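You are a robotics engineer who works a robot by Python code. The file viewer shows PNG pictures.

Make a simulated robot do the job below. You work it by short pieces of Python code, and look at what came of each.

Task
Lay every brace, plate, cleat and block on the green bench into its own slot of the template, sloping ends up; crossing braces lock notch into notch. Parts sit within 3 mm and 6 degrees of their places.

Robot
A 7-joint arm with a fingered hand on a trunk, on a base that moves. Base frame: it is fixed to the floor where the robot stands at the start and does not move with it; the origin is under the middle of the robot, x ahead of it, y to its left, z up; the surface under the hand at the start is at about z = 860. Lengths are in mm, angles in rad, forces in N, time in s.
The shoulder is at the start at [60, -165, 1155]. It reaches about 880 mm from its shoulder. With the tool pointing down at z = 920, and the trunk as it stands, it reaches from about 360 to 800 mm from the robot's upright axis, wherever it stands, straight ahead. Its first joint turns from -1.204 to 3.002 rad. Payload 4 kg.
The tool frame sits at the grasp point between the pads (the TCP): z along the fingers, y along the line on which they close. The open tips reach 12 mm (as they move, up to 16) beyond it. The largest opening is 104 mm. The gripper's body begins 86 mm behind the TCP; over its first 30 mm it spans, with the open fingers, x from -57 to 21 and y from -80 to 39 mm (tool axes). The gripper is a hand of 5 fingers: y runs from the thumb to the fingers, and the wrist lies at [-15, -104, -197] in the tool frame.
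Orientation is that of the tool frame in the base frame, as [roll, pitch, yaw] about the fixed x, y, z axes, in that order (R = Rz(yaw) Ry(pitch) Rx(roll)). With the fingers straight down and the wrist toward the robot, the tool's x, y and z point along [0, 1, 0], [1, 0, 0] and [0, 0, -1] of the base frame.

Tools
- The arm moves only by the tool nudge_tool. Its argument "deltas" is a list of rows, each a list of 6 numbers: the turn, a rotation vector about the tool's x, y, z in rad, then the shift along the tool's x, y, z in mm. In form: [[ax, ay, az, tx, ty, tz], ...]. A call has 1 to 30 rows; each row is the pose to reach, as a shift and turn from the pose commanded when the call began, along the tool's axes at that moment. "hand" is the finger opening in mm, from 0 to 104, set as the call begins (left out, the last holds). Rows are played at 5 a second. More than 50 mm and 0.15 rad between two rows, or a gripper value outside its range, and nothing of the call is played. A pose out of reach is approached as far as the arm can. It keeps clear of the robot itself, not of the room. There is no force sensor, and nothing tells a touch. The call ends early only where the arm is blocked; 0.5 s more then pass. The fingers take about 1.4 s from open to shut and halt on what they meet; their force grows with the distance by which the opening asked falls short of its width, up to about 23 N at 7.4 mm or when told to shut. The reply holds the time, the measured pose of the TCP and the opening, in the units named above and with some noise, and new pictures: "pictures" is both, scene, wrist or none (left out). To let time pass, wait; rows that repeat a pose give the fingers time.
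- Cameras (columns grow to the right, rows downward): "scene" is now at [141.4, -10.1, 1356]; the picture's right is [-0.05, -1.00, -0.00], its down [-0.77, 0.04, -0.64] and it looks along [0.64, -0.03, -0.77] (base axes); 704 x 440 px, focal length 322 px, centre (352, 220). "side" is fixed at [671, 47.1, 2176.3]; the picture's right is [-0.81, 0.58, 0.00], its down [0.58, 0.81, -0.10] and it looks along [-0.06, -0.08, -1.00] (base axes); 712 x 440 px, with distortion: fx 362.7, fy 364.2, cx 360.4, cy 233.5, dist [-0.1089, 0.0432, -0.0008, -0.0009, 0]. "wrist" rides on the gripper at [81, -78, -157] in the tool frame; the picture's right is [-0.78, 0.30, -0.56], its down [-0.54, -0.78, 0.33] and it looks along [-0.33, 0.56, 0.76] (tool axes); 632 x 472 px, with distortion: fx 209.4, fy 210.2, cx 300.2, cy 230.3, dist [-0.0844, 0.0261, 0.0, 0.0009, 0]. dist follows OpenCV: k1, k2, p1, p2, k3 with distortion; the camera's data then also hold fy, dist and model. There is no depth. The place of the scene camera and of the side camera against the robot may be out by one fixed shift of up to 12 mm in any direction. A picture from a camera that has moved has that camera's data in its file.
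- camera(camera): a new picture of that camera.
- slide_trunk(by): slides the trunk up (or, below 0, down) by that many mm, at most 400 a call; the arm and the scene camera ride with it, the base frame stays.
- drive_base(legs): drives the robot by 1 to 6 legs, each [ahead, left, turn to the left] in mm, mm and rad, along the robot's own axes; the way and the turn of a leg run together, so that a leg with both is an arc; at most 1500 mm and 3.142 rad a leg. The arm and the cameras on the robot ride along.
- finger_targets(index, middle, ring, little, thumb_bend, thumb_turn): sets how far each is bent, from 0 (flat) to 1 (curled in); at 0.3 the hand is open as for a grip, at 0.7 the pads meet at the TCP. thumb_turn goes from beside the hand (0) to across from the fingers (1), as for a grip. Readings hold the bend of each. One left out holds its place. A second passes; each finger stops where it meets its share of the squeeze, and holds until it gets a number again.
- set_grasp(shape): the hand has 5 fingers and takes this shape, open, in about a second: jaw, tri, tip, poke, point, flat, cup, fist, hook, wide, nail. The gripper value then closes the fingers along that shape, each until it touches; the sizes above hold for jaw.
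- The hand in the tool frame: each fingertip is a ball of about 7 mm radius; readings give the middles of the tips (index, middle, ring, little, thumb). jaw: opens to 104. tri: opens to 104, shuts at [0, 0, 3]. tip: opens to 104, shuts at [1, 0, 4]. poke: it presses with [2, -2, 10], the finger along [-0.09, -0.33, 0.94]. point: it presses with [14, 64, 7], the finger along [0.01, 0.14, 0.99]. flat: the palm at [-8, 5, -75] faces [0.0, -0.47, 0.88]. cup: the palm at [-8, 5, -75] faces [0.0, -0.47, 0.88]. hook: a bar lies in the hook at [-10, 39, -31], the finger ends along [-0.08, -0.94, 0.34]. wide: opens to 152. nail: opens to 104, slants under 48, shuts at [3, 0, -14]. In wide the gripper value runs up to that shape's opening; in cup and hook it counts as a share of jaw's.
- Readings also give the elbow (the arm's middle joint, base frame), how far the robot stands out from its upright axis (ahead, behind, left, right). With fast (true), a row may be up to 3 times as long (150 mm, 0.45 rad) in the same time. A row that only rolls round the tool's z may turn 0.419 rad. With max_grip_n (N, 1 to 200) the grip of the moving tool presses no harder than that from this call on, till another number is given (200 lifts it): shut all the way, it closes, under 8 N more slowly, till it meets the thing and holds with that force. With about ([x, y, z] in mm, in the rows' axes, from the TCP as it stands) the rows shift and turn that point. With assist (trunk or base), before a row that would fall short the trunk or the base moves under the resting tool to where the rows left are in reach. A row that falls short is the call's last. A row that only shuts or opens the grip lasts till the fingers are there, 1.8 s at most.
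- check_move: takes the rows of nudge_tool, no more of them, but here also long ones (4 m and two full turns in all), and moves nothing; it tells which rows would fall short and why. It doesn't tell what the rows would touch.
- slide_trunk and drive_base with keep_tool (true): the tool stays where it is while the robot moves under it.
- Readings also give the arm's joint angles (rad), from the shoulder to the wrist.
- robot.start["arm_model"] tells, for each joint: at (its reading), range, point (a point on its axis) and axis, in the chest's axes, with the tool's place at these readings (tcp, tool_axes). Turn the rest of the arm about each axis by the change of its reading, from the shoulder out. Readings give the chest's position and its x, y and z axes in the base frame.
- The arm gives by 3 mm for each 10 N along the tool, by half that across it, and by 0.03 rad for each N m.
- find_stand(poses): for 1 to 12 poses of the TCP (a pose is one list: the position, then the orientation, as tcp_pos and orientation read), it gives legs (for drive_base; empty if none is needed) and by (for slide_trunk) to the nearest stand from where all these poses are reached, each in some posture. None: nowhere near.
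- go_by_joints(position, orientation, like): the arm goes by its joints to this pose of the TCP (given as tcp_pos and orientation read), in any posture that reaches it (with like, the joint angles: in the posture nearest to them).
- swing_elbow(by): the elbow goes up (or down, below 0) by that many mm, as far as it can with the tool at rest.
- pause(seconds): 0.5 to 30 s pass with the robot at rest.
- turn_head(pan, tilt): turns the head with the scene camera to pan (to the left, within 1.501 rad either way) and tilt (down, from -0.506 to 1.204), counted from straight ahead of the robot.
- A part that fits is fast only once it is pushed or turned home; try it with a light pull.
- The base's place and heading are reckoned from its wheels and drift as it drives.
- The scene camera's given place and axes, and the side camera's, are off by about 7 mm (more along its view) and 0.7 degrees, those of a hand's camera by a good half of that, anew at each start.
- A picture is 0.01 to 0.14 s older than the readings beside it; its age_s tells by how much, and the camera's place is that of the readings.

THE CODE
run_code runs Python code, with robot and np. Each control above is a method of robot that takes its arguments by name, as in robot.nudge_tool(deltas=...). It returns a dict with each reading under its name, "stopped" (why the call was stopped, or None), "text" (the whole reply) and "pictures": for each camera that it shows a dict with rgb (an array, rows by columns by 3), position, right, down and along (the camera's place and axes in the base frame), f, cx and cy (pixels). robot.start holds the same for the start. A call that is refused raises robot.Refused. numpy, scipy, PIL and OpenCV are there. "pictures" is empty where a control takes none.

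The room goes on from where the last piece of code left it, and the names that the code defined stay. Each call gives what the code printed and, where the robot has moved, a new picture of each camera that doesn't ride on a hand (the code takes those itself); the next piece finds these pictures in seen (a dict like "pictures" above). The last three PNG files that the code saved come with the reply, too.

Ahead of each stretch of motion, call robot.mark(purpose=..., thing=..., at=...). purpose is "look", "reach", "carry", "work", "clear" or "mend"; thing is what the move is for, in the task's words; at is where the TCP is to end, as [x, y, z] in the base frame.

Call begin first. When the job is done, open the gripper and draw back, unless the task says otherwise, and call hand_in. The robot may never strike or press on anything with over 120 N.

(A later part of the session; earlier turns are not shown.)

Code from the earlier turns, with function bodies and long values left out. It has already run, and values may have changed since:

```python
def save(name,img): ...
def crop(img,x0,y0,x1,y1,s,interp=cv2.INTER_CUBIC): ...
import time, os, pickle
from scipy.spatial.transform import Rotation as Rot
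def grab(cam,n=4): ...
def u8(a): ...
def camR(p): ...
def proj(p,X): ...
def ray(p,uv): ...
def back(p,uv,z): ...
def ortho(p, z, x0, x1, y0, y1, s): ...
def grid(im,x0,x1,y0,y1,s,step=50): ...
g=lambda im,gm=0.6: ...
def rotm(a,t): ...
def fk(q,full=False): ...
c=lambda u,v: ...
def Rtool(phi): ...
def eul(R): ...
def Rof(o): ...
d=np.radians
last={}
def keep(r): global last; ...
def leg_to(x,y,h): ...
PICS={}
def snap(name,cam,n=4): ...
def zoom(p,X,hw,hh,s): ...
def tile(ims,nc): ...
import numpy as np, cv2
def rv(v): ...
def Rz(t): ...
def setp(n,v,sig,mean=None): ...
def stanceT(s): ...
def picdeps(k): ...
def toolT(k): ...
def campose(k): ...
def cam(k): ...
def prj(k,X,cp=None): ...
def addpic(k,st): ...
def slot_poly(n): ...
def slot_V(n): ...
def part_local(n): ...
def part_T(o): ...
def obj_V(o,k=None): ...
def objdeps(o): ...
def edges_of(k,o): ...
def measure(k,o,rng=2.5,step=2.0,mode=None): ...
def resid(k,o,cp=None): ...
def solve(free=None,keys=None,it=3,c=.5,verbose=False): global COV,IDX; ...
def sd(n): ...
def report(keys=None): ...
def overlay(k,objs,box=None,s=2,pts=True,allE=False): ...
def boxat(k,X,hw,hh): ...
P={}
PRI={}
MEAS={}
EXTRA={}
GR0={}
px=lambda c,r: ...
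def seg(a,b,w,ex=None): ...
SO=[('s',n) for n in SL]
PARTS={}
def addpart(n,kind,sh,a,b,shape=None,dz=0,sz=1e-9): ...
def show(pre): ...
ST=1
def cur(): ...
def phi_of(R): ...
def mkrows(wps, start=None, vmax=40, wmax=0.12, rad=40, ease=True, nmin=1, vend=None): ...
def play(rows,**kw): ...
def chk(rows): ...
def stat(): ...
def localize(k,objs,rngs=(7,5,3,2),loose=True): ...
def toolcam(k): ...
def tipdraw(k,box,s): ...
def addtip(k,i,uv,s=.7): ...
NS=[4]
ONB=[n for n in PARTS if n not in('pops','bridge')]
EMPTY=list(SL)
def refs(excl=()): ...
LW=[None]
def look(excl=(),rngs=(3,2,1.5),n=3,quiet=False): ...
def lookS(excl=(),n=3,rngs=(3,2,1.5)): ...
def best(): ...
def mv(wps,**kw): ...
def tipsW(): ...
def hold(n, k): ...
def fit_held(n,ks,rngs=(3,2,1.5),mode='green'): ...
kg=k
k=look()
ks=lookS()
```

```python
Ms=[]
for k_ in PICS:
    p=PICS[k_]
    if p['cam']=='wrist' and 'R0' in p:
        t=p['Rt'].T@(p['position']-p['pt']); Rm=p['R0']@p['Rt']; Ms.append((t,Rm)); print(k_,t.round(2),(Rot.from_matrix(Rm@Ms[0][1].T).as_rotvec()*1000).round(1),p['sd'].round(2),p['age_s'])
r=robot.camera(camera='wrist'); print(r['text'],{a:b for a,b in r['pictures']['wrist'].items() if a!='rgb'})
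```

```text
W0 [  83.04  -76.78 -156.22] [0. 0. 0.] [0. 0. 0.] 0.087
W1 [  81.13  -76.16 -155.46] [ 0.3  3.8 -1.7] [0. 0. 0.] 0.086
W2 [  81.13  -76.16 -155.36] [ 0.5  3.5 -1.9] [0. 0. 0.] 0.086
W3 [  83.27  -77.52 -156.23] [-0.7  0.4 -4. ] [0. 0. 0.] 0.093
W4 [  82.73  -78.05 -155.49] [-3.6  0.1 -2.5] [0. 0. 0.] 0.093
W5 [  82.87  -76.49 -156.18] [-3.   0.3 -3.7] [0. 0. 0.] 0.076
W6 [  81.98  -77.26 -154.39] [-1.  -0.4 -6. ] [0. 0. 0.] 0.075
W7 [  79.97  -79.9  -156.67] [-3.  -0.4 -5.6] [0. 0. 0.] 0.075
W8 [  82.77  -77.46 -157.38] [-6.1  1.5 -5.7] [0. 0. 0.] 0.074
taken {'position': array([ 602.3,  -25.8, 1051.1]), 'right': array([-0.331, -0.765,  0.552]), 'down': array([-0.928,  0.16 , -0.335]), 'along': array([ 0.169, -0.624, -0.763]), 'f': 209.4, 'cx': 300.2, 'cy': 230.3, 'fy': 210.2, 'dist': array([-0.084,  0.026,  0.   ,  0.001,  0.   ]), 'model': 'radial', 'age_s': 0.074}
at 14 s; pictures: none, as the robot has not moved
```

```python
T0=np.array([81,-78,-157.]); RM0=Rot.from_matrix([m[1] for m in Ms]).mean().as_matrix()
setp('tc',np.zeros(6),[4,4,4,.008,.008,.008])
def toolT(k):
    k=PICS[k].get('wk',k); R,pos=campose(k); a=P['tc']; Rt=R.T@rv(a[3:])@RM0
    return Rt,pos-Rt@(T0+a[:3])
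def addread(k,s=1.):
    def f():
        p=PICS[k]; Rs,ts=stanceT(p['st']); Rt,pt=toolT(k)
        return np.r_[(pt-(Rs@p['pt']+ts))/(.8*s),cv2.Rodrigues(Rt@(Rs@p['Rt']).T)[0].ravel()/(.003*s)]
    EXTRA[('read',k)]=(picdeps(k)+['tc'],f)
def addtip(k,i,uv,s=.7):
    def f():
        Rt,pt=toolT(k); return (prj(k,Rt@np.array(PICS[k]['read']['fingertips'][i])+pt)-uv)/s
    EXTRA[('tip',k,i)]=(['m_wrist','tc'],f)
addtip('W3',0,np.array([311.7,245.6])); addtip('W3',4,np.array([301.2,281.7])); addtip('W1',4,np.array([276.2,332.6]),1); addtip('W1',0,np.array([310.2,216.0]),1)
for k_ in('W0','W1','W3','W4','W5','W6','W8'): addread(k_)
PRI['p_W7'][1][:3]=2
for k_ in('W4','W5'): measure(k_,('p','sh2'),1.5)
PICS[ks]['wk']='W8'
t0=time.time(); solve(it=3,c=.4); print(time.time()-t0)
show(('m_w','tc','st1','tz','bz','p_W','h_sh'))
for q in EXTRA: print(q,EXTRA[q][1]().round(1))
def lookS(excl=(),n=3,rngs=(3,2,1.5)):
    NS[0]+=1; k='S%d'%NS[0]; snap(k,'scene',n); addpic(k,ST); PICS[k]['wk']=LW[0]; localize(k,refs(excl),rngs,loose=False); return k
hold('sh2','W7'); print(P['g_sh2']); fit_held('sh2',['W8',ks])
save('a.png',overlay('W8',[('g','sh2')],(250,200,400,330),8)); save('b.png',overlay(ks,[('g','sh2')],boxat(ks,best()[0],50,40),10))
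```

```text
11.41671872138977
st1 [ 0.831 -3.145 -0.003 -0.    -0.001  0.37 ] +- [0.74 0.64 0.   0.   0.   0.46]
m_wrist [ 0.101  0.463 -2.921  0.008  0.002 -0.002 -0.003  0.047 -0.079] +- [0.47 0.4  0.79 0.   0.   0.   0.   0.17 0.11]
p_W0 [-0.014  0.137 -0.351  0.002 -0.002 -0.001] +- [0.34 0.34 0.33 0.   0.   0.  ]
p_W1 [-0.169  0.095 -0.079  0.001 -0.001 -0.   ] +- [0.26 0.25 0.24 0.   0.   0.  ]
tz [879.722   3.806] +- [1.06 0.13]
bz [860.38] +- [1.04]
h_sh [55.815 12.032  5.947  4.063 17.132  0.01 ] +- [0.29 0.16 0.29 0.34 2.83 0.  ]
p_W2 [-0.143 -0.274 -0.026  0.002 -0.001  0.   ] +- [0.27 0.26 0.24 0.   0.   0.  ]
p_W3 [ 0.063 -0.107  0.081 -0.     0.    -0.001] +- [0.17 0.17 0.16 0.   0.   0.  ]
p_W4 [ 0.461 -0.265  0.312  0.001  0.001 -0.001] +- [0.17 0.17 0.18 0.   0.   0.  ]
p_W5 [0.047 0.337 0.055 0.001 0.001 0.   ] +- [0.17 0.17 0.18 0.   0.   0.  ]
p_W6 [0.364 0.262 0.284 0.001 0.002 0.001] +- [0.17 0.17 0.18 0.   0.   0.  ]
p_W7 [ 1.787  0.397 -0.611  0.     0.     0.001] +- [0.17 0.17 0.18 0.   0.   0.  ]
p_W8 [-0.809 -0.538 -0.231 -0.001  0.002 -0.001] +- [0.17 0.17 0.17 0.   0.   0.  ]
tc [ 1.967 -1.095 -1.134  0.008  0.002 -0.002] +- [0.42 0.44 0.8  0.   0.   0.  ]
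('tip', 'W3', 0) [ 1.8 -1.1]
('tip', 'W3', 4) [0.4 1.9]
('tip', 'W1', 4) [-0.3 -0.6]
('tip', 'W1', 0) [-0.8  1.3]
('read', 'W0') [ 0.2  0.6 -0.1 -0.3  0.   0.2]
('read', 'W1') [ 0.8 -0.8 -1.2  0.3  1.   0.3]
('read', 'W3') [ 0.3  1.1  0.4 -0.1  0.3 -0.6]
('read', 'W4') [ 0.5  0.6 -0.1 -0.2  0.2  0.3]
('read', 'W5') [ 1.4  0.2  0.4 -0.   0.1  0.2]
('read', 'W6') [-0.2  0.1 -1.6  0.1  0.2 -0.6]
('read', 'W8') [ 0.2 -0.1  1.5 -0.4 -0.9 -0. ]
[ 2.336 -1.508 -5.471  0.     0.     0.   ]
in hand [ 3.45 -0.21 -5.86] [-27.   2. -19.] sd [0.29 0.34 0.54] [42. 32. 19.] W8/g n53 0.11; S5/g n19 0.18
at 14 s; pictures: a.png, b.png
```

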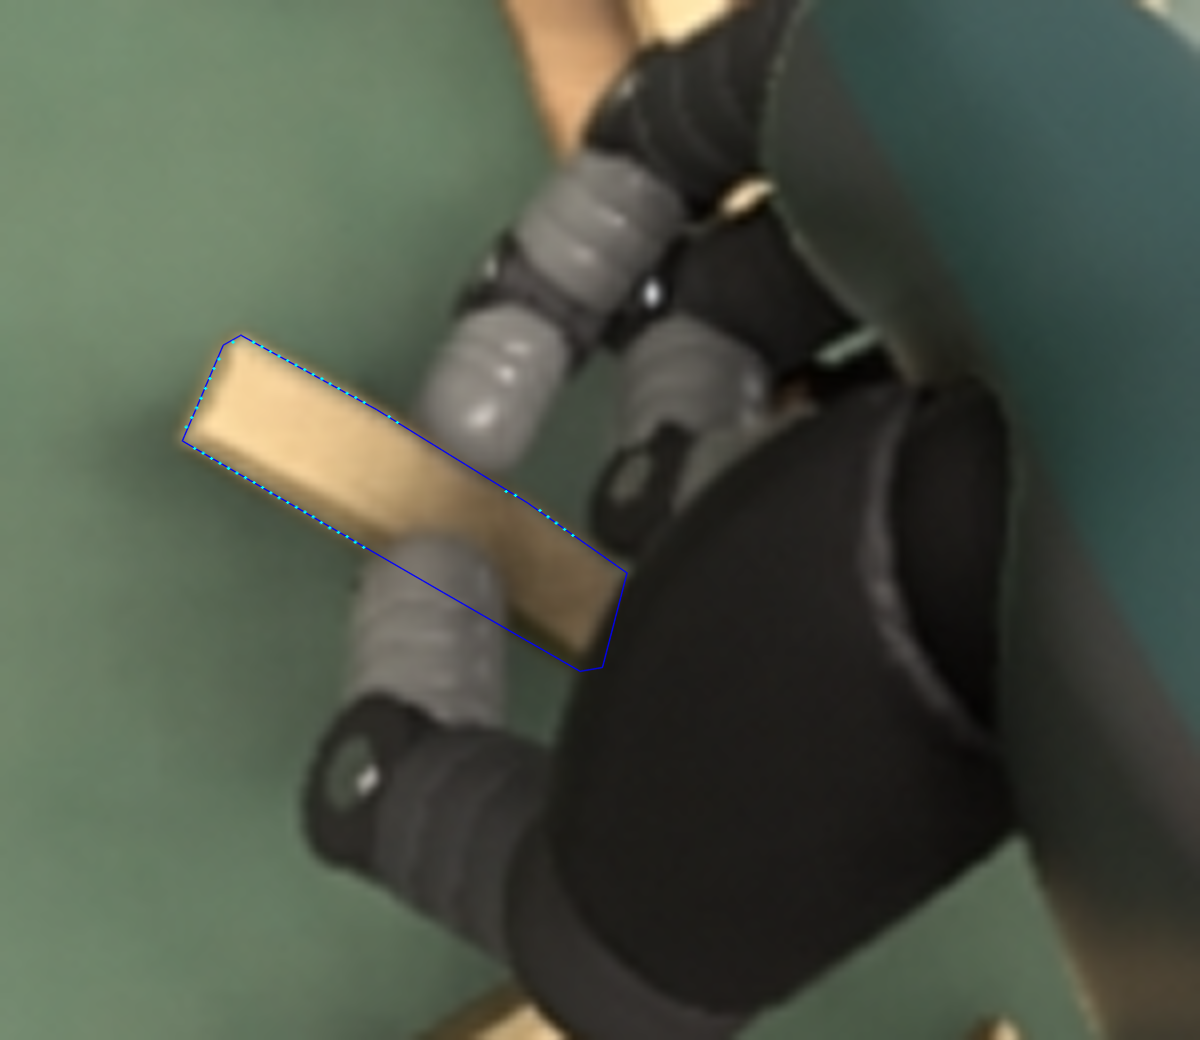

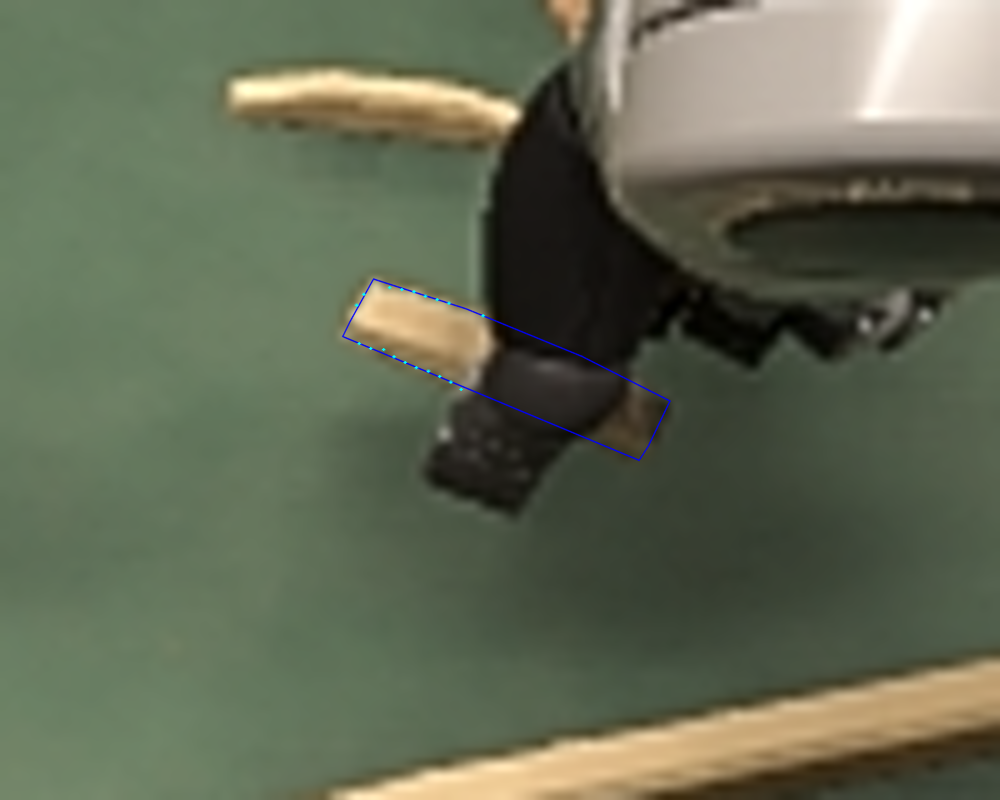

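```python
def inhand(n):
    a=P['g_'+n]; return rv(a[3:])@GR0[n],a[:3].copy()
def place_pose(n,slot,dz,phi0,level=False,sym=np.pi,off=(0,0)):
    Rg,tg=inhand(n); s=P['s_'+slot]; best_=None
    for j in range(int(round(2*np.pi/sym))):
        Ro=Rz(s[2]+j*sym); Rt=Ro@Rg.T
        if not level:
            xa=Rg[:,0]; Rt=Rtool(s[2]+j*sym-np.pi/2+np.arctan2(xa[1],xa[0]))
        e=abs((phi_of(Rt)-phi0+np.pi)%(2*np.pi)-np.pi)
        if best_ is None or e<best_[0]: best_=(e,Rt)
    Rt=best_[1]; c=np.array([s[0],s[1],P['tz'][0]+dz])+Rz(s[2])@np.array([off[0],off[1],0])
    return c-Rt@tg,Rt
def err(n,slot,sym=np.pi):
    p,R=best(); Rg,tg=inhand(n); s=P['s_'+slot]; c=R@tg+p; Ro=R@Rg; e=Rz(s[2]).T@(c-[s[0],s[1],P['tz'][0]])
    ya=(np.arctan2(Ro[1,0],Ro[0,0])-s[2]+sym/2)%sym-sym/2
    print('ERR along %.2f across %.2f height %.2f yaw %.1f mrad; pitch %.0f roll %.0f'%(*e,ya*1000,Ro[2,0]*1000,Ro[2,1]*1000)); return e,ya
pt_,Rt_=place_pose('sh2','shN',14,0); print(pt_,np.degrees(phi_of(Rt_)))
p0,R0=best()
wps=[(np.r_[p0[0]-5,p0[1]+30,995],Rtool(d(-35))),(np.r_[pt_[0]+5,pt_[1]-110,995],Rtool(d(-8))),(pt_+[0,0,25],Rt_),(pt_,Rt_)]
print(chk(mkrows(wps,start=best())))
robot.mark(purpose='carry',thing='near sound-hole brace',at=list(pt_))
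mv(wps,rad=50); stat(); k=look(); err('sh2','shN')
save('a.png',overlay(k,[('g','sh2'),('s','shN')],(250,200,400,330),8)); save('b.png',overlay(k,[('g','sh2')]+SO,None,2))
```

```text
[554.514 258.378 887.862] -2.8954756684774847
would fall short: row 7, 8, 9, 10, 11, 12, 13, 14, 15, 16, 17, 18 (row 7: joint 4 at its end (1 is at the shoulder); short by 21.0 mm and 0.035 rad; another posture of the arm reaches the last pose; with assist the robot looks for a place from which the rows are in reach)
fingertips at the last pose, as now bent (base frame): [[565.0, 264.0, 899.0], [551.0, 252.0, 943.0], [547.0, 236.0, 949.0], [546.0, 224.0, 955.0], [542.0, 264.0, 901.0]]
t 16.4 tcp [586.2 -30.2 994.2] phi -26.64 zaxis [-0.006 -0.001] open 7.5 q [ 0.57  1.98 -0.58  2.52  1.14 -1.32  1.67] elbow [310.9, -244.6, 1271.2]
  tips [[2.9, 9.9, -12.4], [-9.3, -2.7, -56.5], [-25.3, -4.5, -63.9], [-37.6, -6.4, -68.9], [2.2, -12.2, -14.3]]
W9 corr [ 1.15  0.53 -0.2 ] [-2.2 -1.   1.1] sd [0.06 0.06 0.08] W9/p n568 0.19; W9/s n266 0.14
ERR along 287.75 across 44.84 height 119.48 yaw -414.5 mrad; pitch -5 roll -24
at 16 s; pictures: scene, side, a.png, b.png
```

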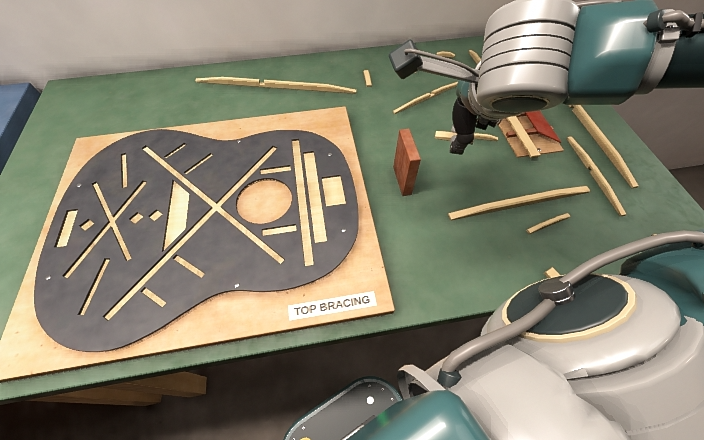

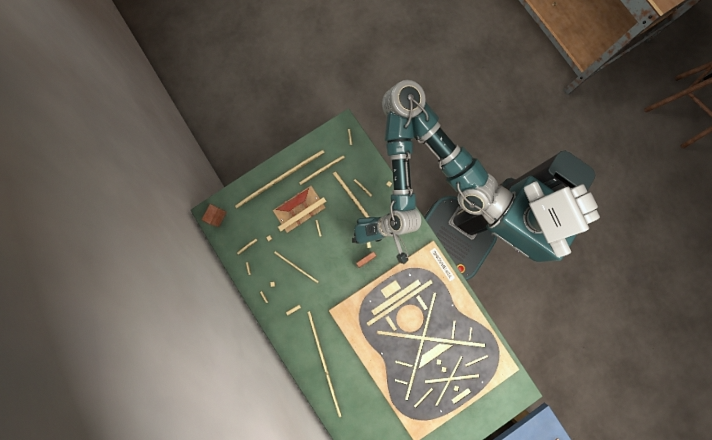

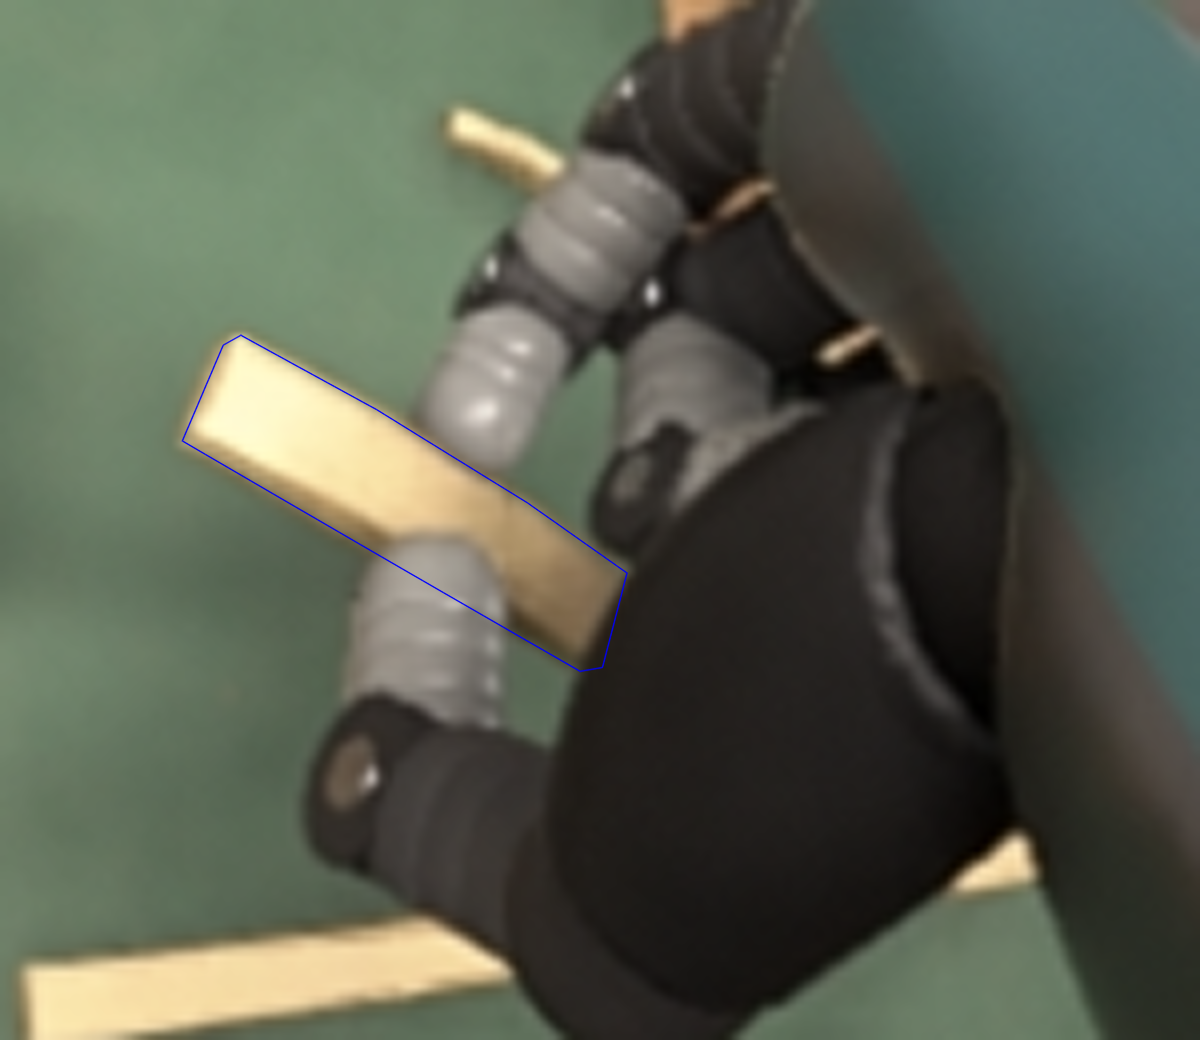

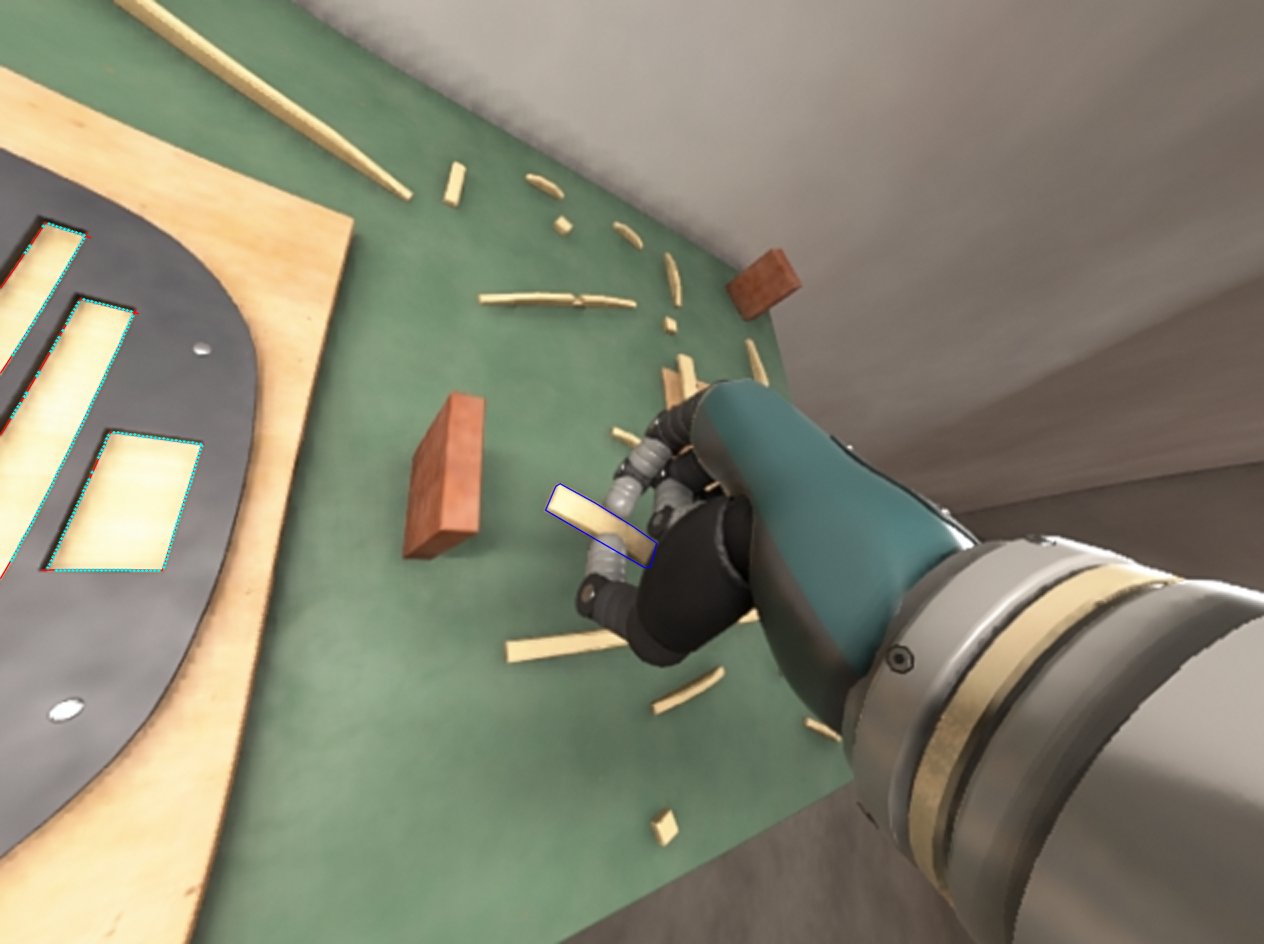

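```python
class Bad(Exception): pass
def mv(wps,check=True,**kw):
    pk={a:kw.pop(a) for a in('vmax','wmax','rad','ease','nmin') if a in kw}
    rows=mkrows(wps,start=best(),**pk)
    if check:
        t=chk(rows)
        if not t.startswith('every row is in reach'): raise Bad(t)
    return play(rows,**kw)
def shoulder():
    Rs,ts=stanceT(ST); return Rs@(np.array(last['chest position'])+np.array(last['chest axes']).T@np.array([58.3,-160.6,.6]))+ts
WR=np.array([-15,-104,-197.])
def wdist(p,R): return np.linalg.norm(p+R@WR-shoulder())
pt_,Rt_=place_pose('sh2','shN',14,0)
wps=[([645,50,995],Rtool(d(-12))),([625,170,985],Rtool(d(-4))),(pt_+[0,0,25],Rt_),(pt_,Rt_)]
print([round(wdist(np.array(p),R)) for p,R in wps])
mv(wps,rad=50); stat(); k=look(); err('sh2','shN')
save('a.png',overlay(k,[('g','sh2'),('s','shN')],(250,200,400,330),8)); save('b.png',overlay(k,[('g','sh2')]+SO,None,2))
```

```text
[291, 287, 274, 279]
t 19.4 tcp [554.4 261.4 889.8] phi -2.57 zaxis [0.003 0.003] open 6.9 q [ 1.34  0.73 -1.6   2.4   0.72 -1.87  1.98] elbow [568.4, -42.0, 1090.6]
  tips [[4.5, 8.9, -14.5], [-9.3, -2.7, -56.5], [-25.3, -4.5, -63.9], [-37.6, -6.4, -68.9], [2.2, -12.2, -14.3]]
W10 corr [ 0.96 -0.06 -1.09] [-0.  -0.   0.8] sd [0.04 0.03 0.05] W10/p n295 0.22; W10/s n1118 0.16
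ERR along -2.14 across -0.88 height 15.20 yaw 4.1 mrad; pitch 1 roll -31
at 19 s; pictures: scene, side, a.png, b.png
```

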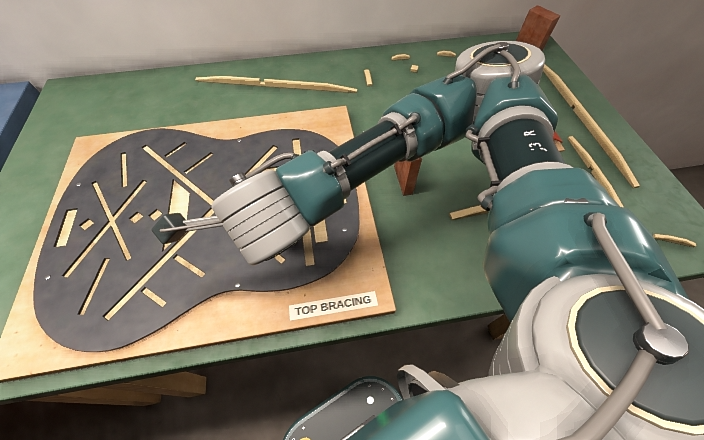

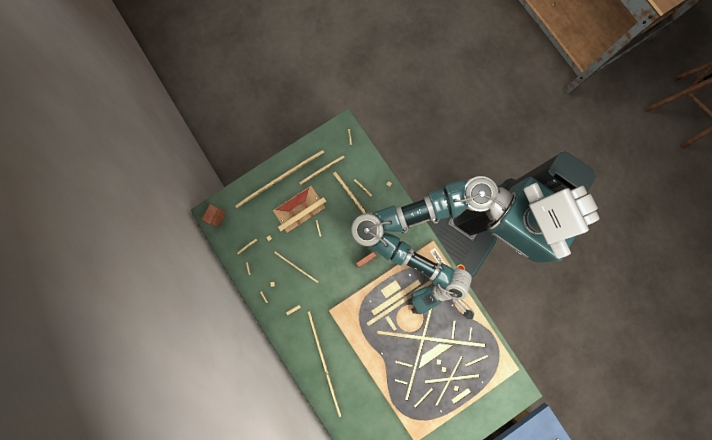

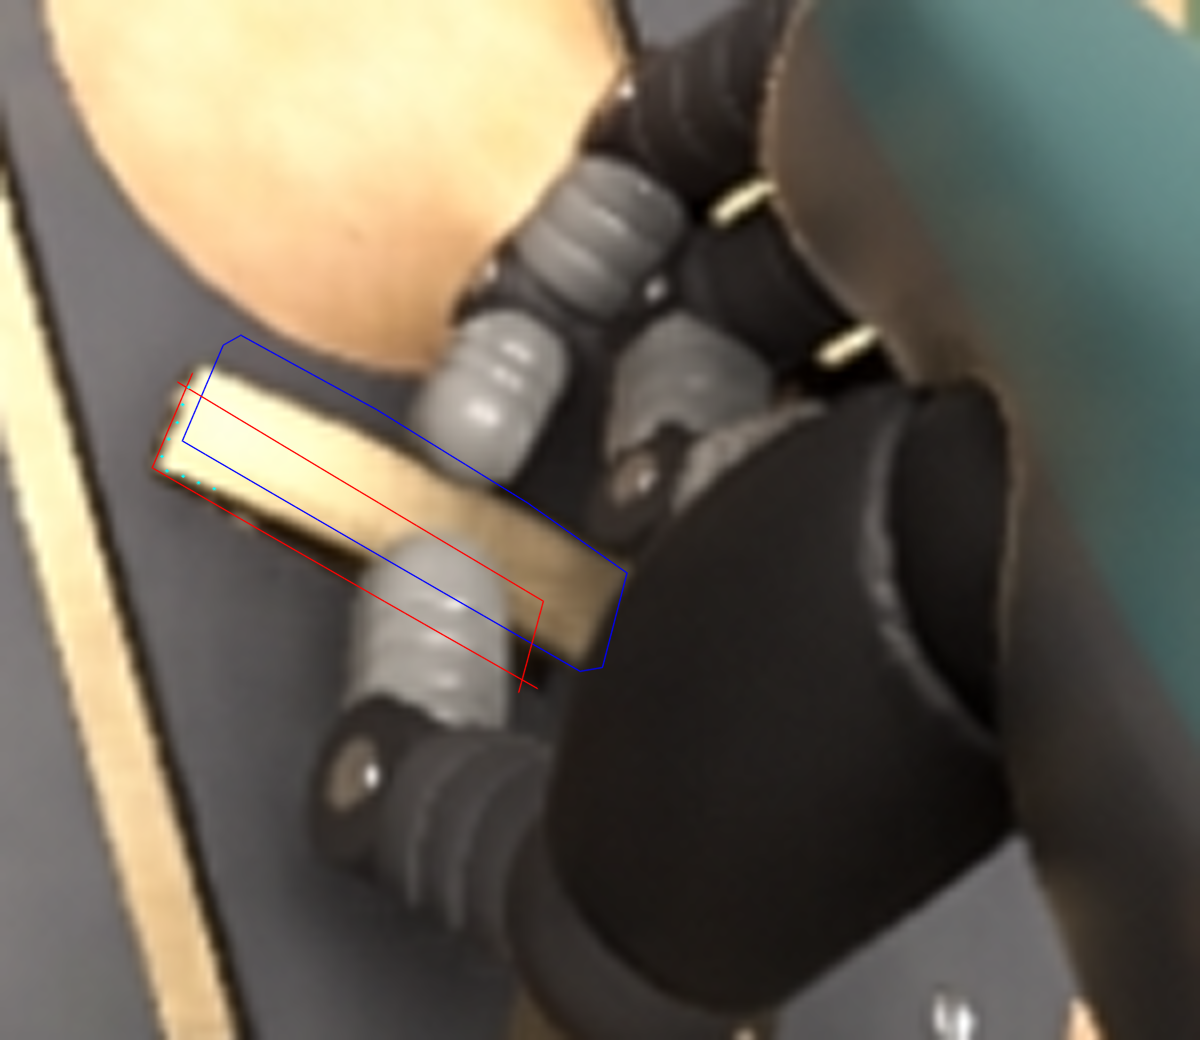

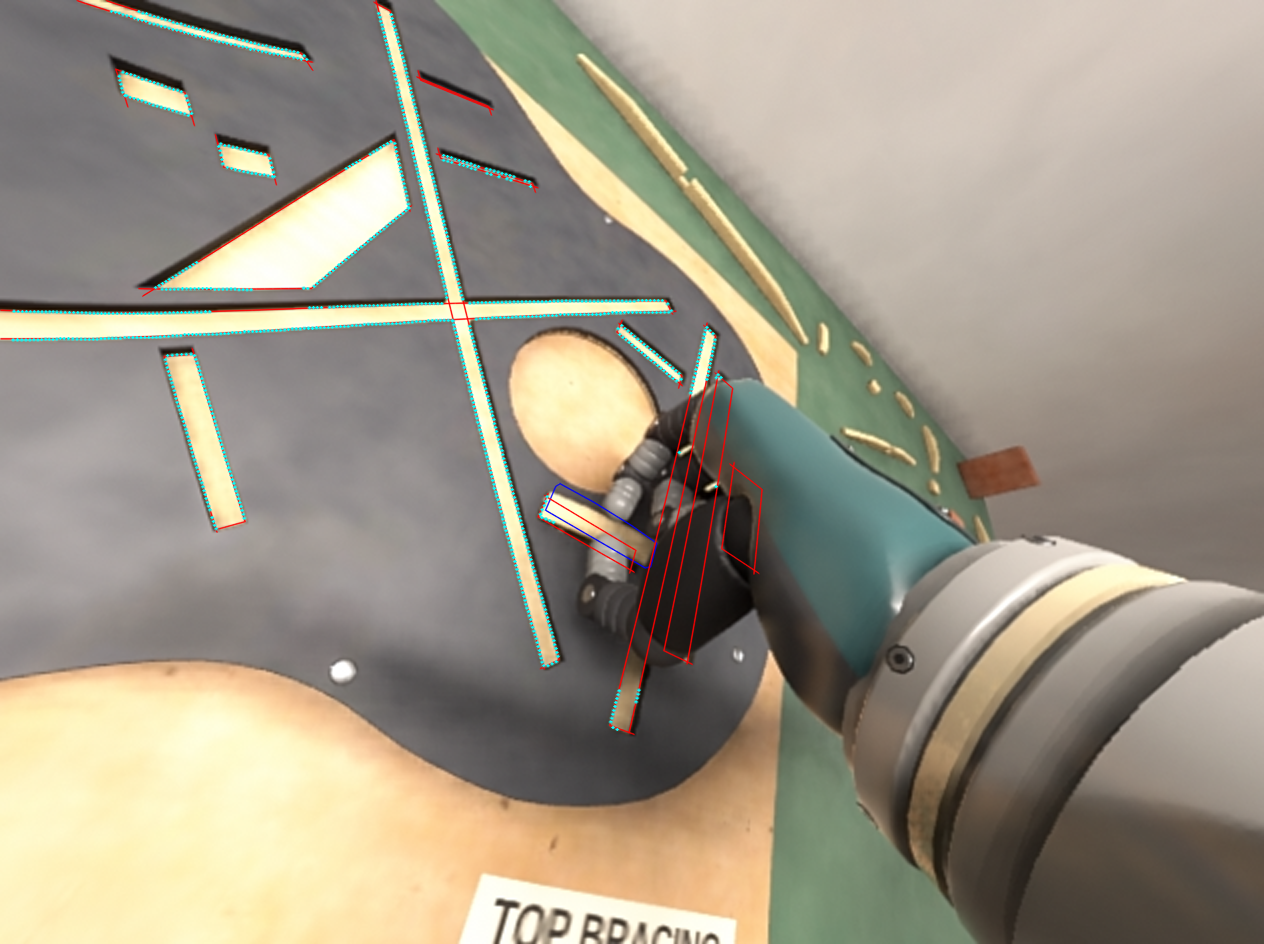

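```python
_edges_of=edges_of
TOPMODE=set()
def edges_of(k,o):
    if (k,o) in TOPMODE:
        V=obj_V(o,k); kd=PARTS[o[1].split('@')[0]][0]
        return V,([(1,2),(2,10),(10,9),(9,13),(13,14),(14,6),(6,5),(5,1)] if kd=='brace' else [(4,5),(5,6),(6,7),(7,4)])
    return _edges_of(k,o)
MEAS.pop((k,('s','shN')),None)
g_old=P['g_sh2'].copy(); PRI['g_sh2'][0][:]=g_old; PRI['g_sh2'][1][:]=[2,1,1.5,.15,.15,.15]
P['g_sh2'][:]=g_old+[1.5,-.8,0,0,0,-.07]
TOPMODE.add((k,('g','sh2'))); fit_held('sh2',[k],rngs=(4,3,2,1.5),mode='lum')
raw=overlay(k,[],(260,225,340,295),9); gm=u8(255*(raw/255.)**.5)
save('a.png',np.hstack([overlay(k,[('g','sh2')],(260,225,340,295),9),gm]))
save('b.png',np.hstack([overlay('W9',[],(260,225,340,295),9),raw]))
```

```text
in hand [ 4.51 -1.32 -3.46] [-130.  -84.  -80.] sd [0.5  0.6  0.96] [32. 18.  7.] W10/g n89 0.16
at 19 s; pictures: a.png, b.png
```

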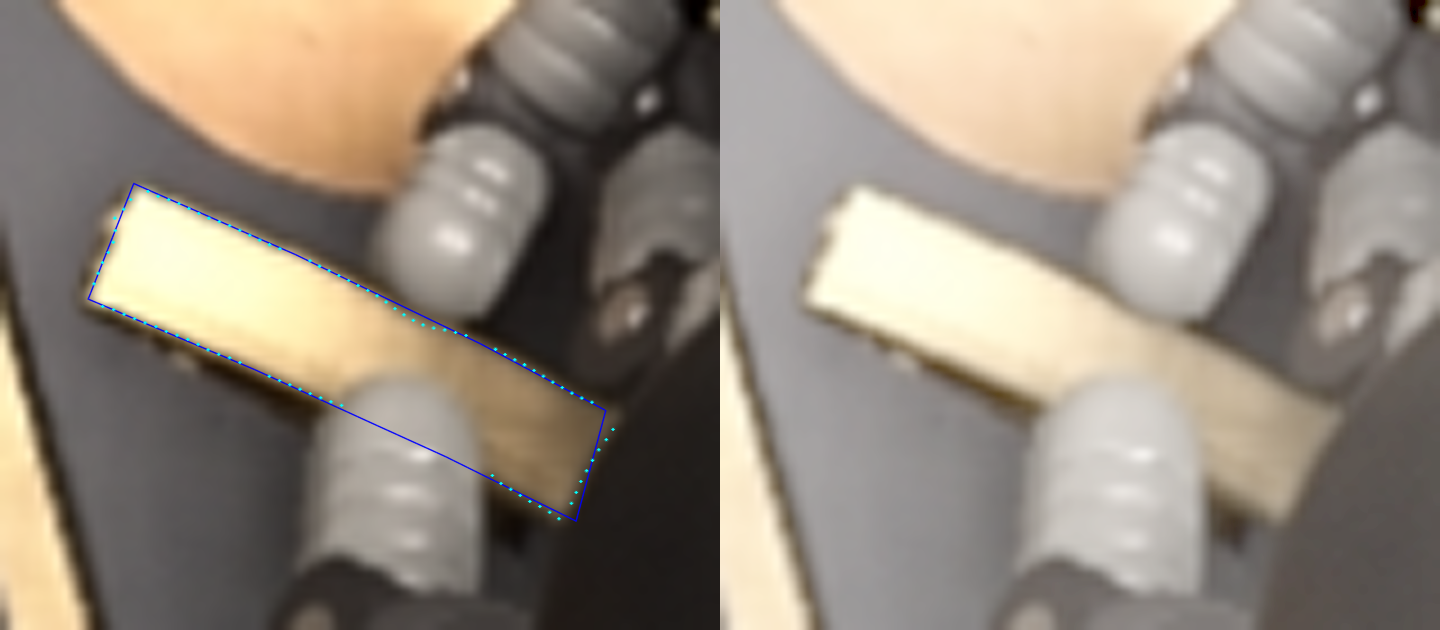

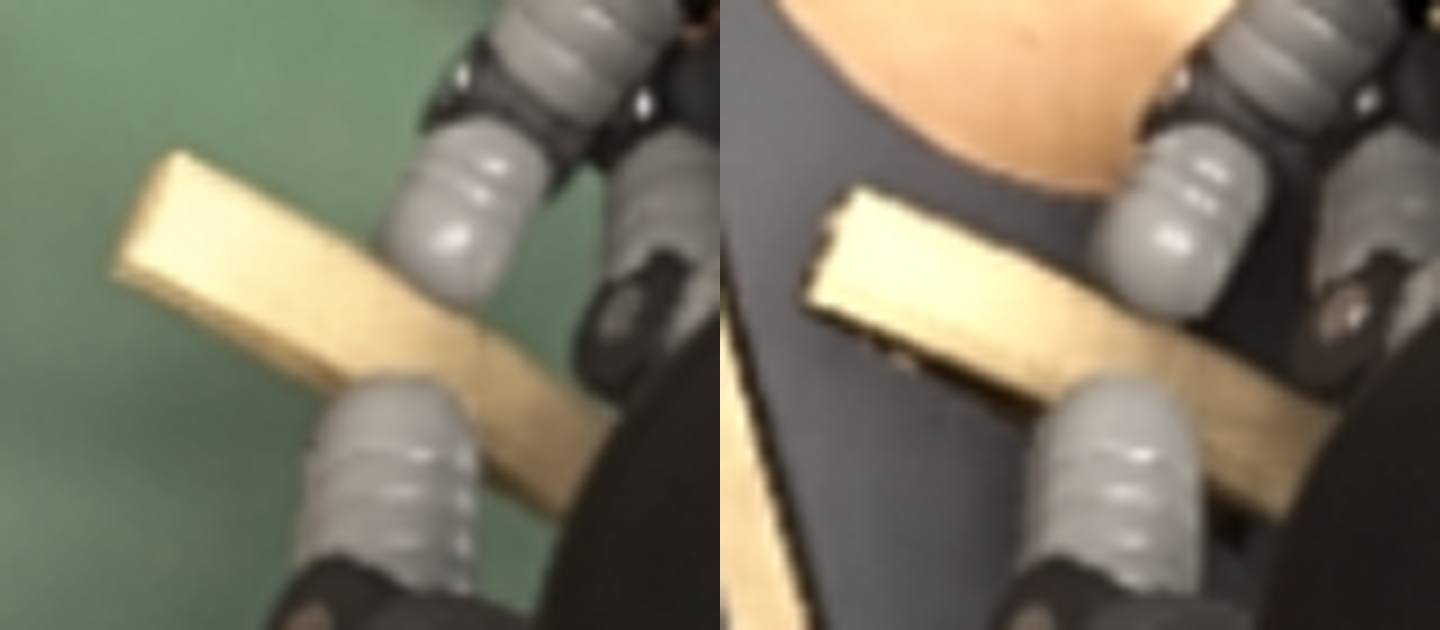

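```python
def dropedge(k,o,pairs):
    m=MEAS[(k,o)]; MEAS[(k,o)]=m[[not((int(a),int(b)) in pairs or (int(b),int(a)) in pairs) for a,b in m[:,:2]]]
G=('g','sh2'); dropedge(k,G,[(5,1)])
PRI['g_sh2'][0][:]=[4.2,-1.1,-5,0,0,-.09]; PRI['g_sh2'][1][:]=[2,.5,1.2,.1,.08,.03]
solve(free=['g_sh2'],keys=[(k,G)]); print(P['g_sh2'],sd('g_sh2'))
pt_,Rt_=place_pose('sh2','shN',7,0); print(pt_-best()[0],np.degrees(phi_of(Rt_)))
mv([(pt_,Rt_)],vmax=8,wmax=.06); stat(); k=look(excl=['shN'])
TOPMODE.add((k,G))
for rng in(3,2,1.5):
    measure(k,G,rng,1.2,'lum'); dropedge(k,G,[(5,1)]); solve(free=['g_sh2'],keys=[(k,G)])
print(P['g_sh2'],sd('g_sh2')); err('sh2','shN')
raw=overlay(k,[],(260,225,340,295),9)
save('a.png',np.hstack([overlay(k,[G,('s','shN')],(260,225,340,295),9),u8(255*(raw/255.)**.6)]))
```

```text
[ 4.583 -1.551 -3.763 -0.115 -0.086 -0.079] [0.507 0.401 0.696 0.026 0.04  0.017]
[ 1.789 -3.447 -6.1  ] -6.029593018054678
t 20.3 tcp [554.7 256.8 882.8] phi -6.07 zaxis [-0.    -0.004] open 6.9 q [ 1.34  0.71 -1.63  2.38  0.73 -1.89  2.05] elbow [572.3, -37.3, 1093.6]
  tips [[4.5, 8.9, -14.5], [-9.3, -2.7, -56.5], [-25.3, -4.5, -63.9], [-37.6, -6.4, -68.9], [2.2, -12.2, -14.3]]
W11 corr [-0.27  0.87  0.2 ] [-0.2 -0.8 -0.6] sd [0.03 0.02 0.05] W11/p n302 0.17; W11/s n1118 0.14
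[ 3.975 -1.616 -3.441 -0.084 -0.076 -0.087] [0.508 0.4   0.701 0.024 0.039 0.017]
ERR along 0.70 across -0.84 height 7.06 yaw 8.9 mrad; pitch -86 roll -81
at 20 s; pictures: scene, side, a.png
```

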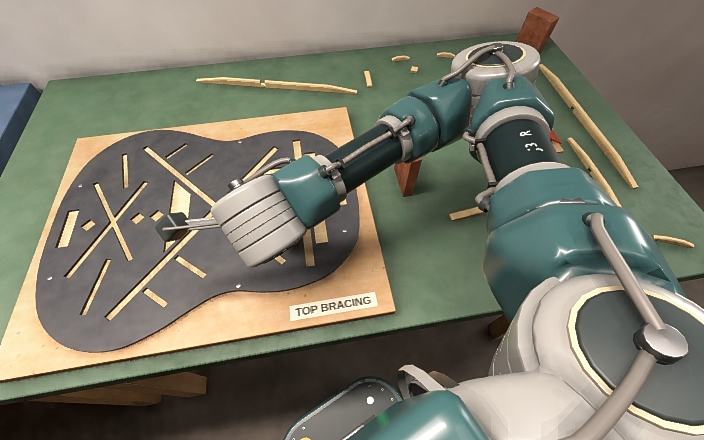

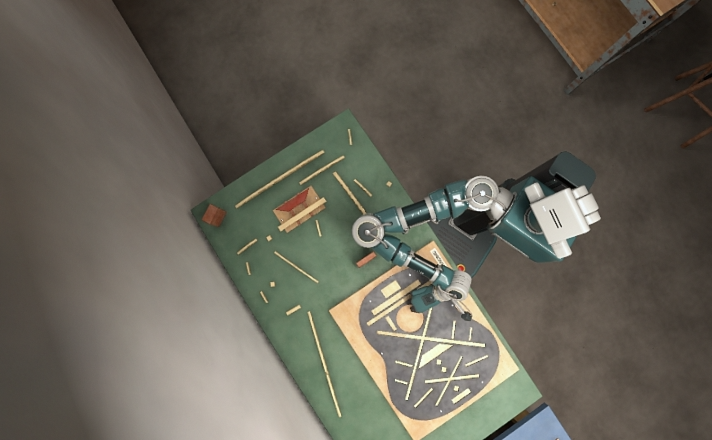

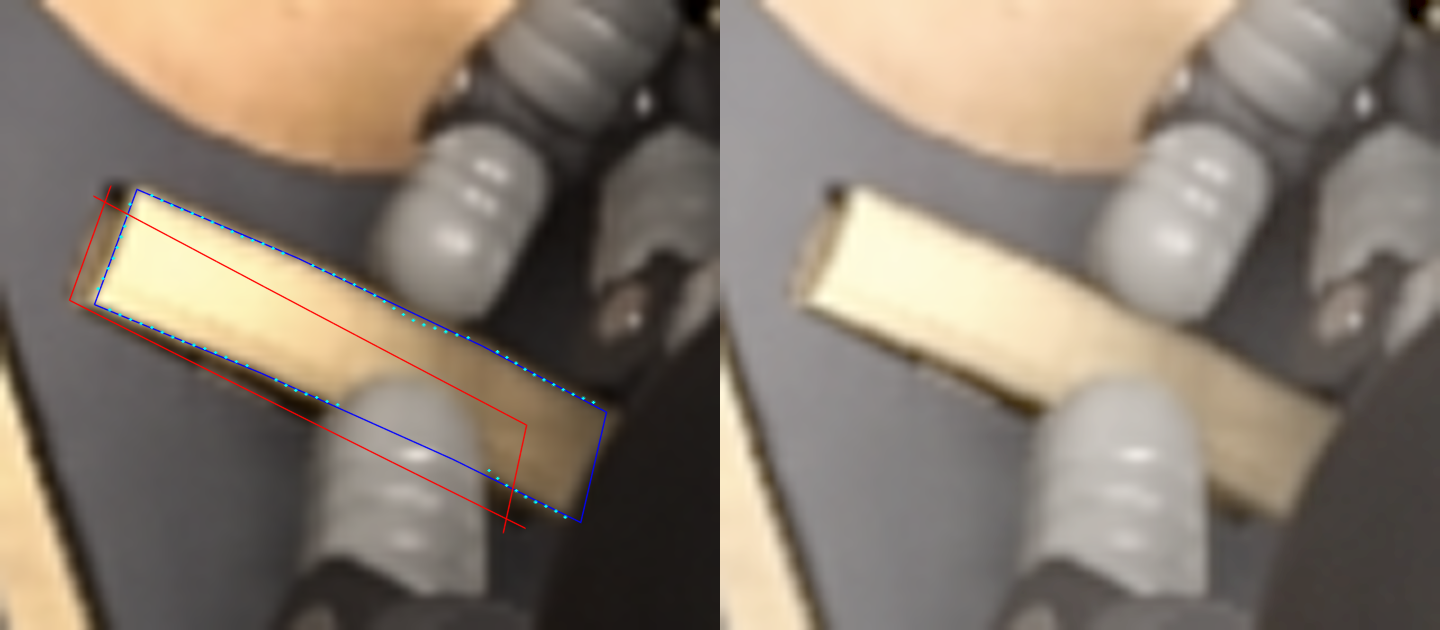

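```python
pa,Rt_=place_pose('sh2','shN',6,0); pb,_=place_pose('sh2','shN',2.2,0)
mv([(pa,Rt_),(pb,Rt_)],vmax=2.5,rad=0); stat(); k=look(excl=['shN'])
def fit_top(n,k,drop=[(5,1)],rngs=(3,2,1.5)):
    G=('g',n); TOPMODE.add((k,G))
    for rng in rngs:
        measure(k,G,rng,1.2,'lum'); dropedge(k,G,drop); solve(free=['g_'+n],keys=[(k,G)])
    print('in hand',P['g_'+n],sd('g_'+n))
fit_top('sh2',k); err('sh2','shN')
def pair(k,objs,box=(260,225,340,295),s=9,name='a.png'):
    raw=overlay(k,[],box,s); save(name,np.hstack([overlay(k,objs,box,s),u8(255*(raw/255.)**.6)]))
pair(k,[G,('s','shN')])
```

```text
t 21.1 tcp [556.1 257.8 878.8] phi -6.58 zaxis [-0.002  0.006] open 5.3 q [ 1.32  0.72 -1.64  2.38  0.71 -1.88  2.05] elbow [570.6, -39.7, 1091.6]
  tips [[4.1, 7.8, -13.4], [-9.3, -2.7, -56.5], [-25.3, -4.5, -63.9], [-37.6, -6.4, -68.9], [2.7, -12.9, -15.0]]
W12 corr [-0.36  0.67 -0.69] [ 0.4 -0.8 -0.2] sd [0.03 0.02 0.05] W12/p n304 0.16; W12/s n1099 0.14
in hand [ 4.35  -2.1   -1.678 -0.017  0.011 -0.085] [0.554 0.398 0.71  0.021 0.035 0.017]
ERR along -0.92 across 0.03 height 1.30 yaw 3.1 mrad; pitch 13 roll -17
at 21 s; pictures: scene, side, a.png
```

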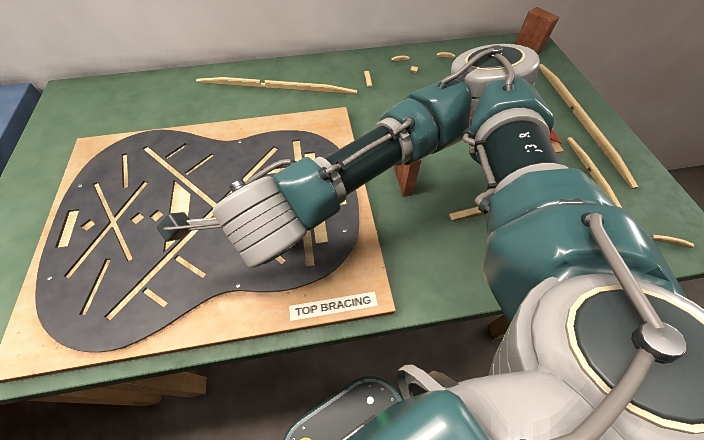

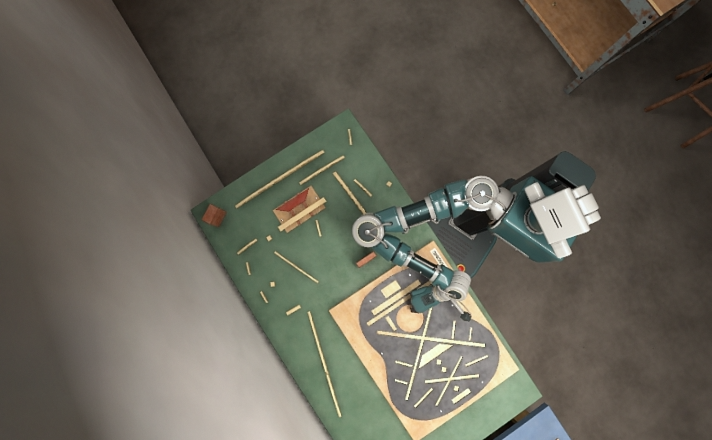

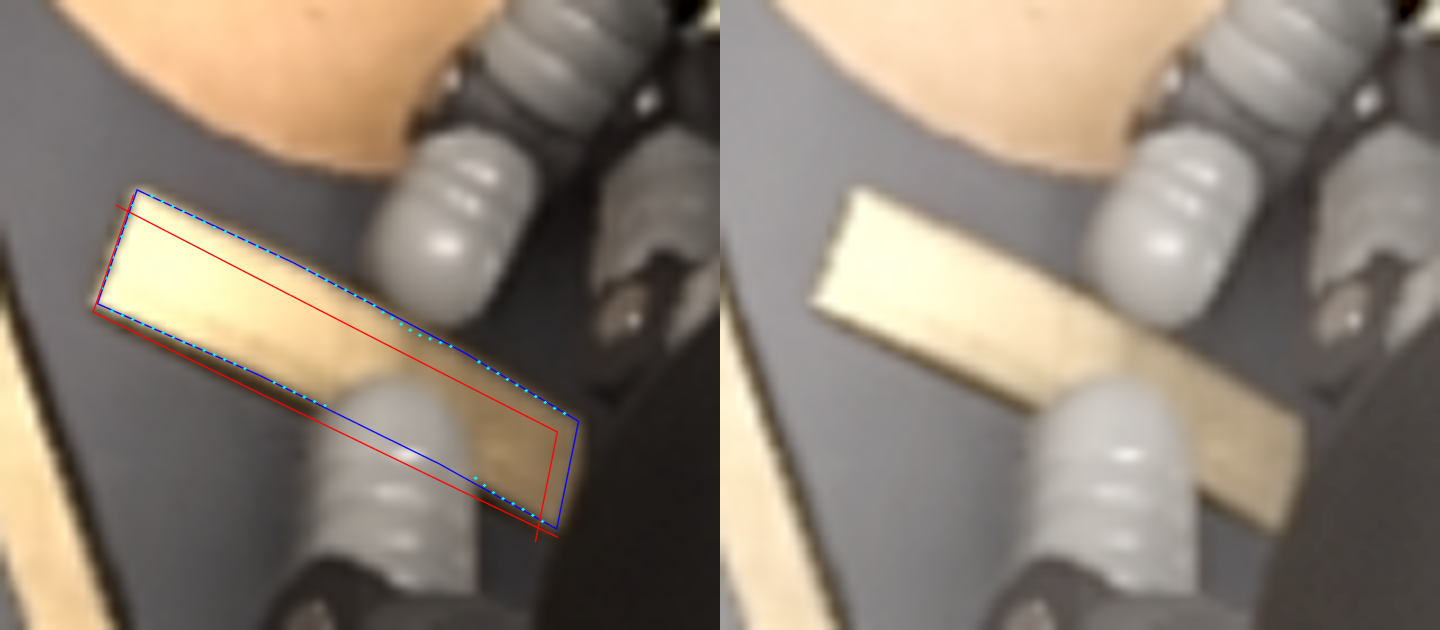

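```python
robot.mark(purpose='clear',thing='near sound-hole brace',at=list(best()[0]+[0,0,40]))
play([[0,0,0,0,0,-1],[0,0,0,0,0,-4],[0,0,0,0,0,-14],[0,0,0,0,0,-28],[0,0,0,0,0,-40]],hand=24); stat()
EMPTY.remove('shN'); k=look()
def seat(n,slot,flip=0):
    s=P['s_'+slot]; o=n+'@s'; dz=P['tz'][0]-P['bz'][0]
    setp('o_'+o,[s[0],s[1],s[2]+flip,dz,0,0],[2,2,.05,3,.1,.1]); return ('p',o)
def seat_fit(n,slot,ks,flip=0,rngs=(3,2,1.5),drop=[]):
    O=seat(n,slot,flip)
    for rng in rngs:
        for k in ks:
            TOPMODE.add((k,O)); 
            if measure(k,O,rng,1.2,'lum') is not None and drop: dropedge(k,O,drop)
        solve(free=['o_'+O[1]],keys=[(k,O) for k in ks])
    a=P['o_'+O[1]]-PRI['o_'+O[1]][0]; e=Rz(P['s_'+slot][2]).T@np.r_[a[:2],0]
    print('SEAT',n,'along %.2f across %.2f dz %.2f yaw %.0f roll %.0f pitch %.0f'%(e[0],e[1],a[3],a[2]*1e3,a[4]*1e3,a[5]*1e3),'sd',sd('o_'+O[1])); return O
O=seat('sh2','shN'); TOPMODE.add((k,O)); pair(k,[O],boxat(k,[*P['s_shN'][:2],884],40,35))
seat_fit('sh2','shN',[k,'W12'])
```

```text
t 23.6 tcp [555.7 257.6 918.5] phi -6.58 zaxis [-0.001  0.005] open 24.7 q [ 1.52  0.71 -1.67  2.41  0.89 -1.86  2.1 ] elbow [578.9, -36.0, 1137.2]
  tips [[3.1, 19.8, -14.4], [-9.0, -3.8, -47.1], [-25.0, -6.9, -55.8], [-36.3, -9.3, -62.1], [2.2, -20.6, -14.7]]
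W13 corr [ 1.22  0.31 -0.14] [-0.  -0.7  0.7] sd [0.04 0.03 0.05] W13/p n295 0.20; W13/s n1260 0.14
SEAT sh2 along -0.12 across 0.35 dz 0.71 yaw -12 roll 28 pitch -22 sd [0.351 0.38  0.005 0.696 0.02  0.012]
at 24 s; pictures: scene, side, a.png
```

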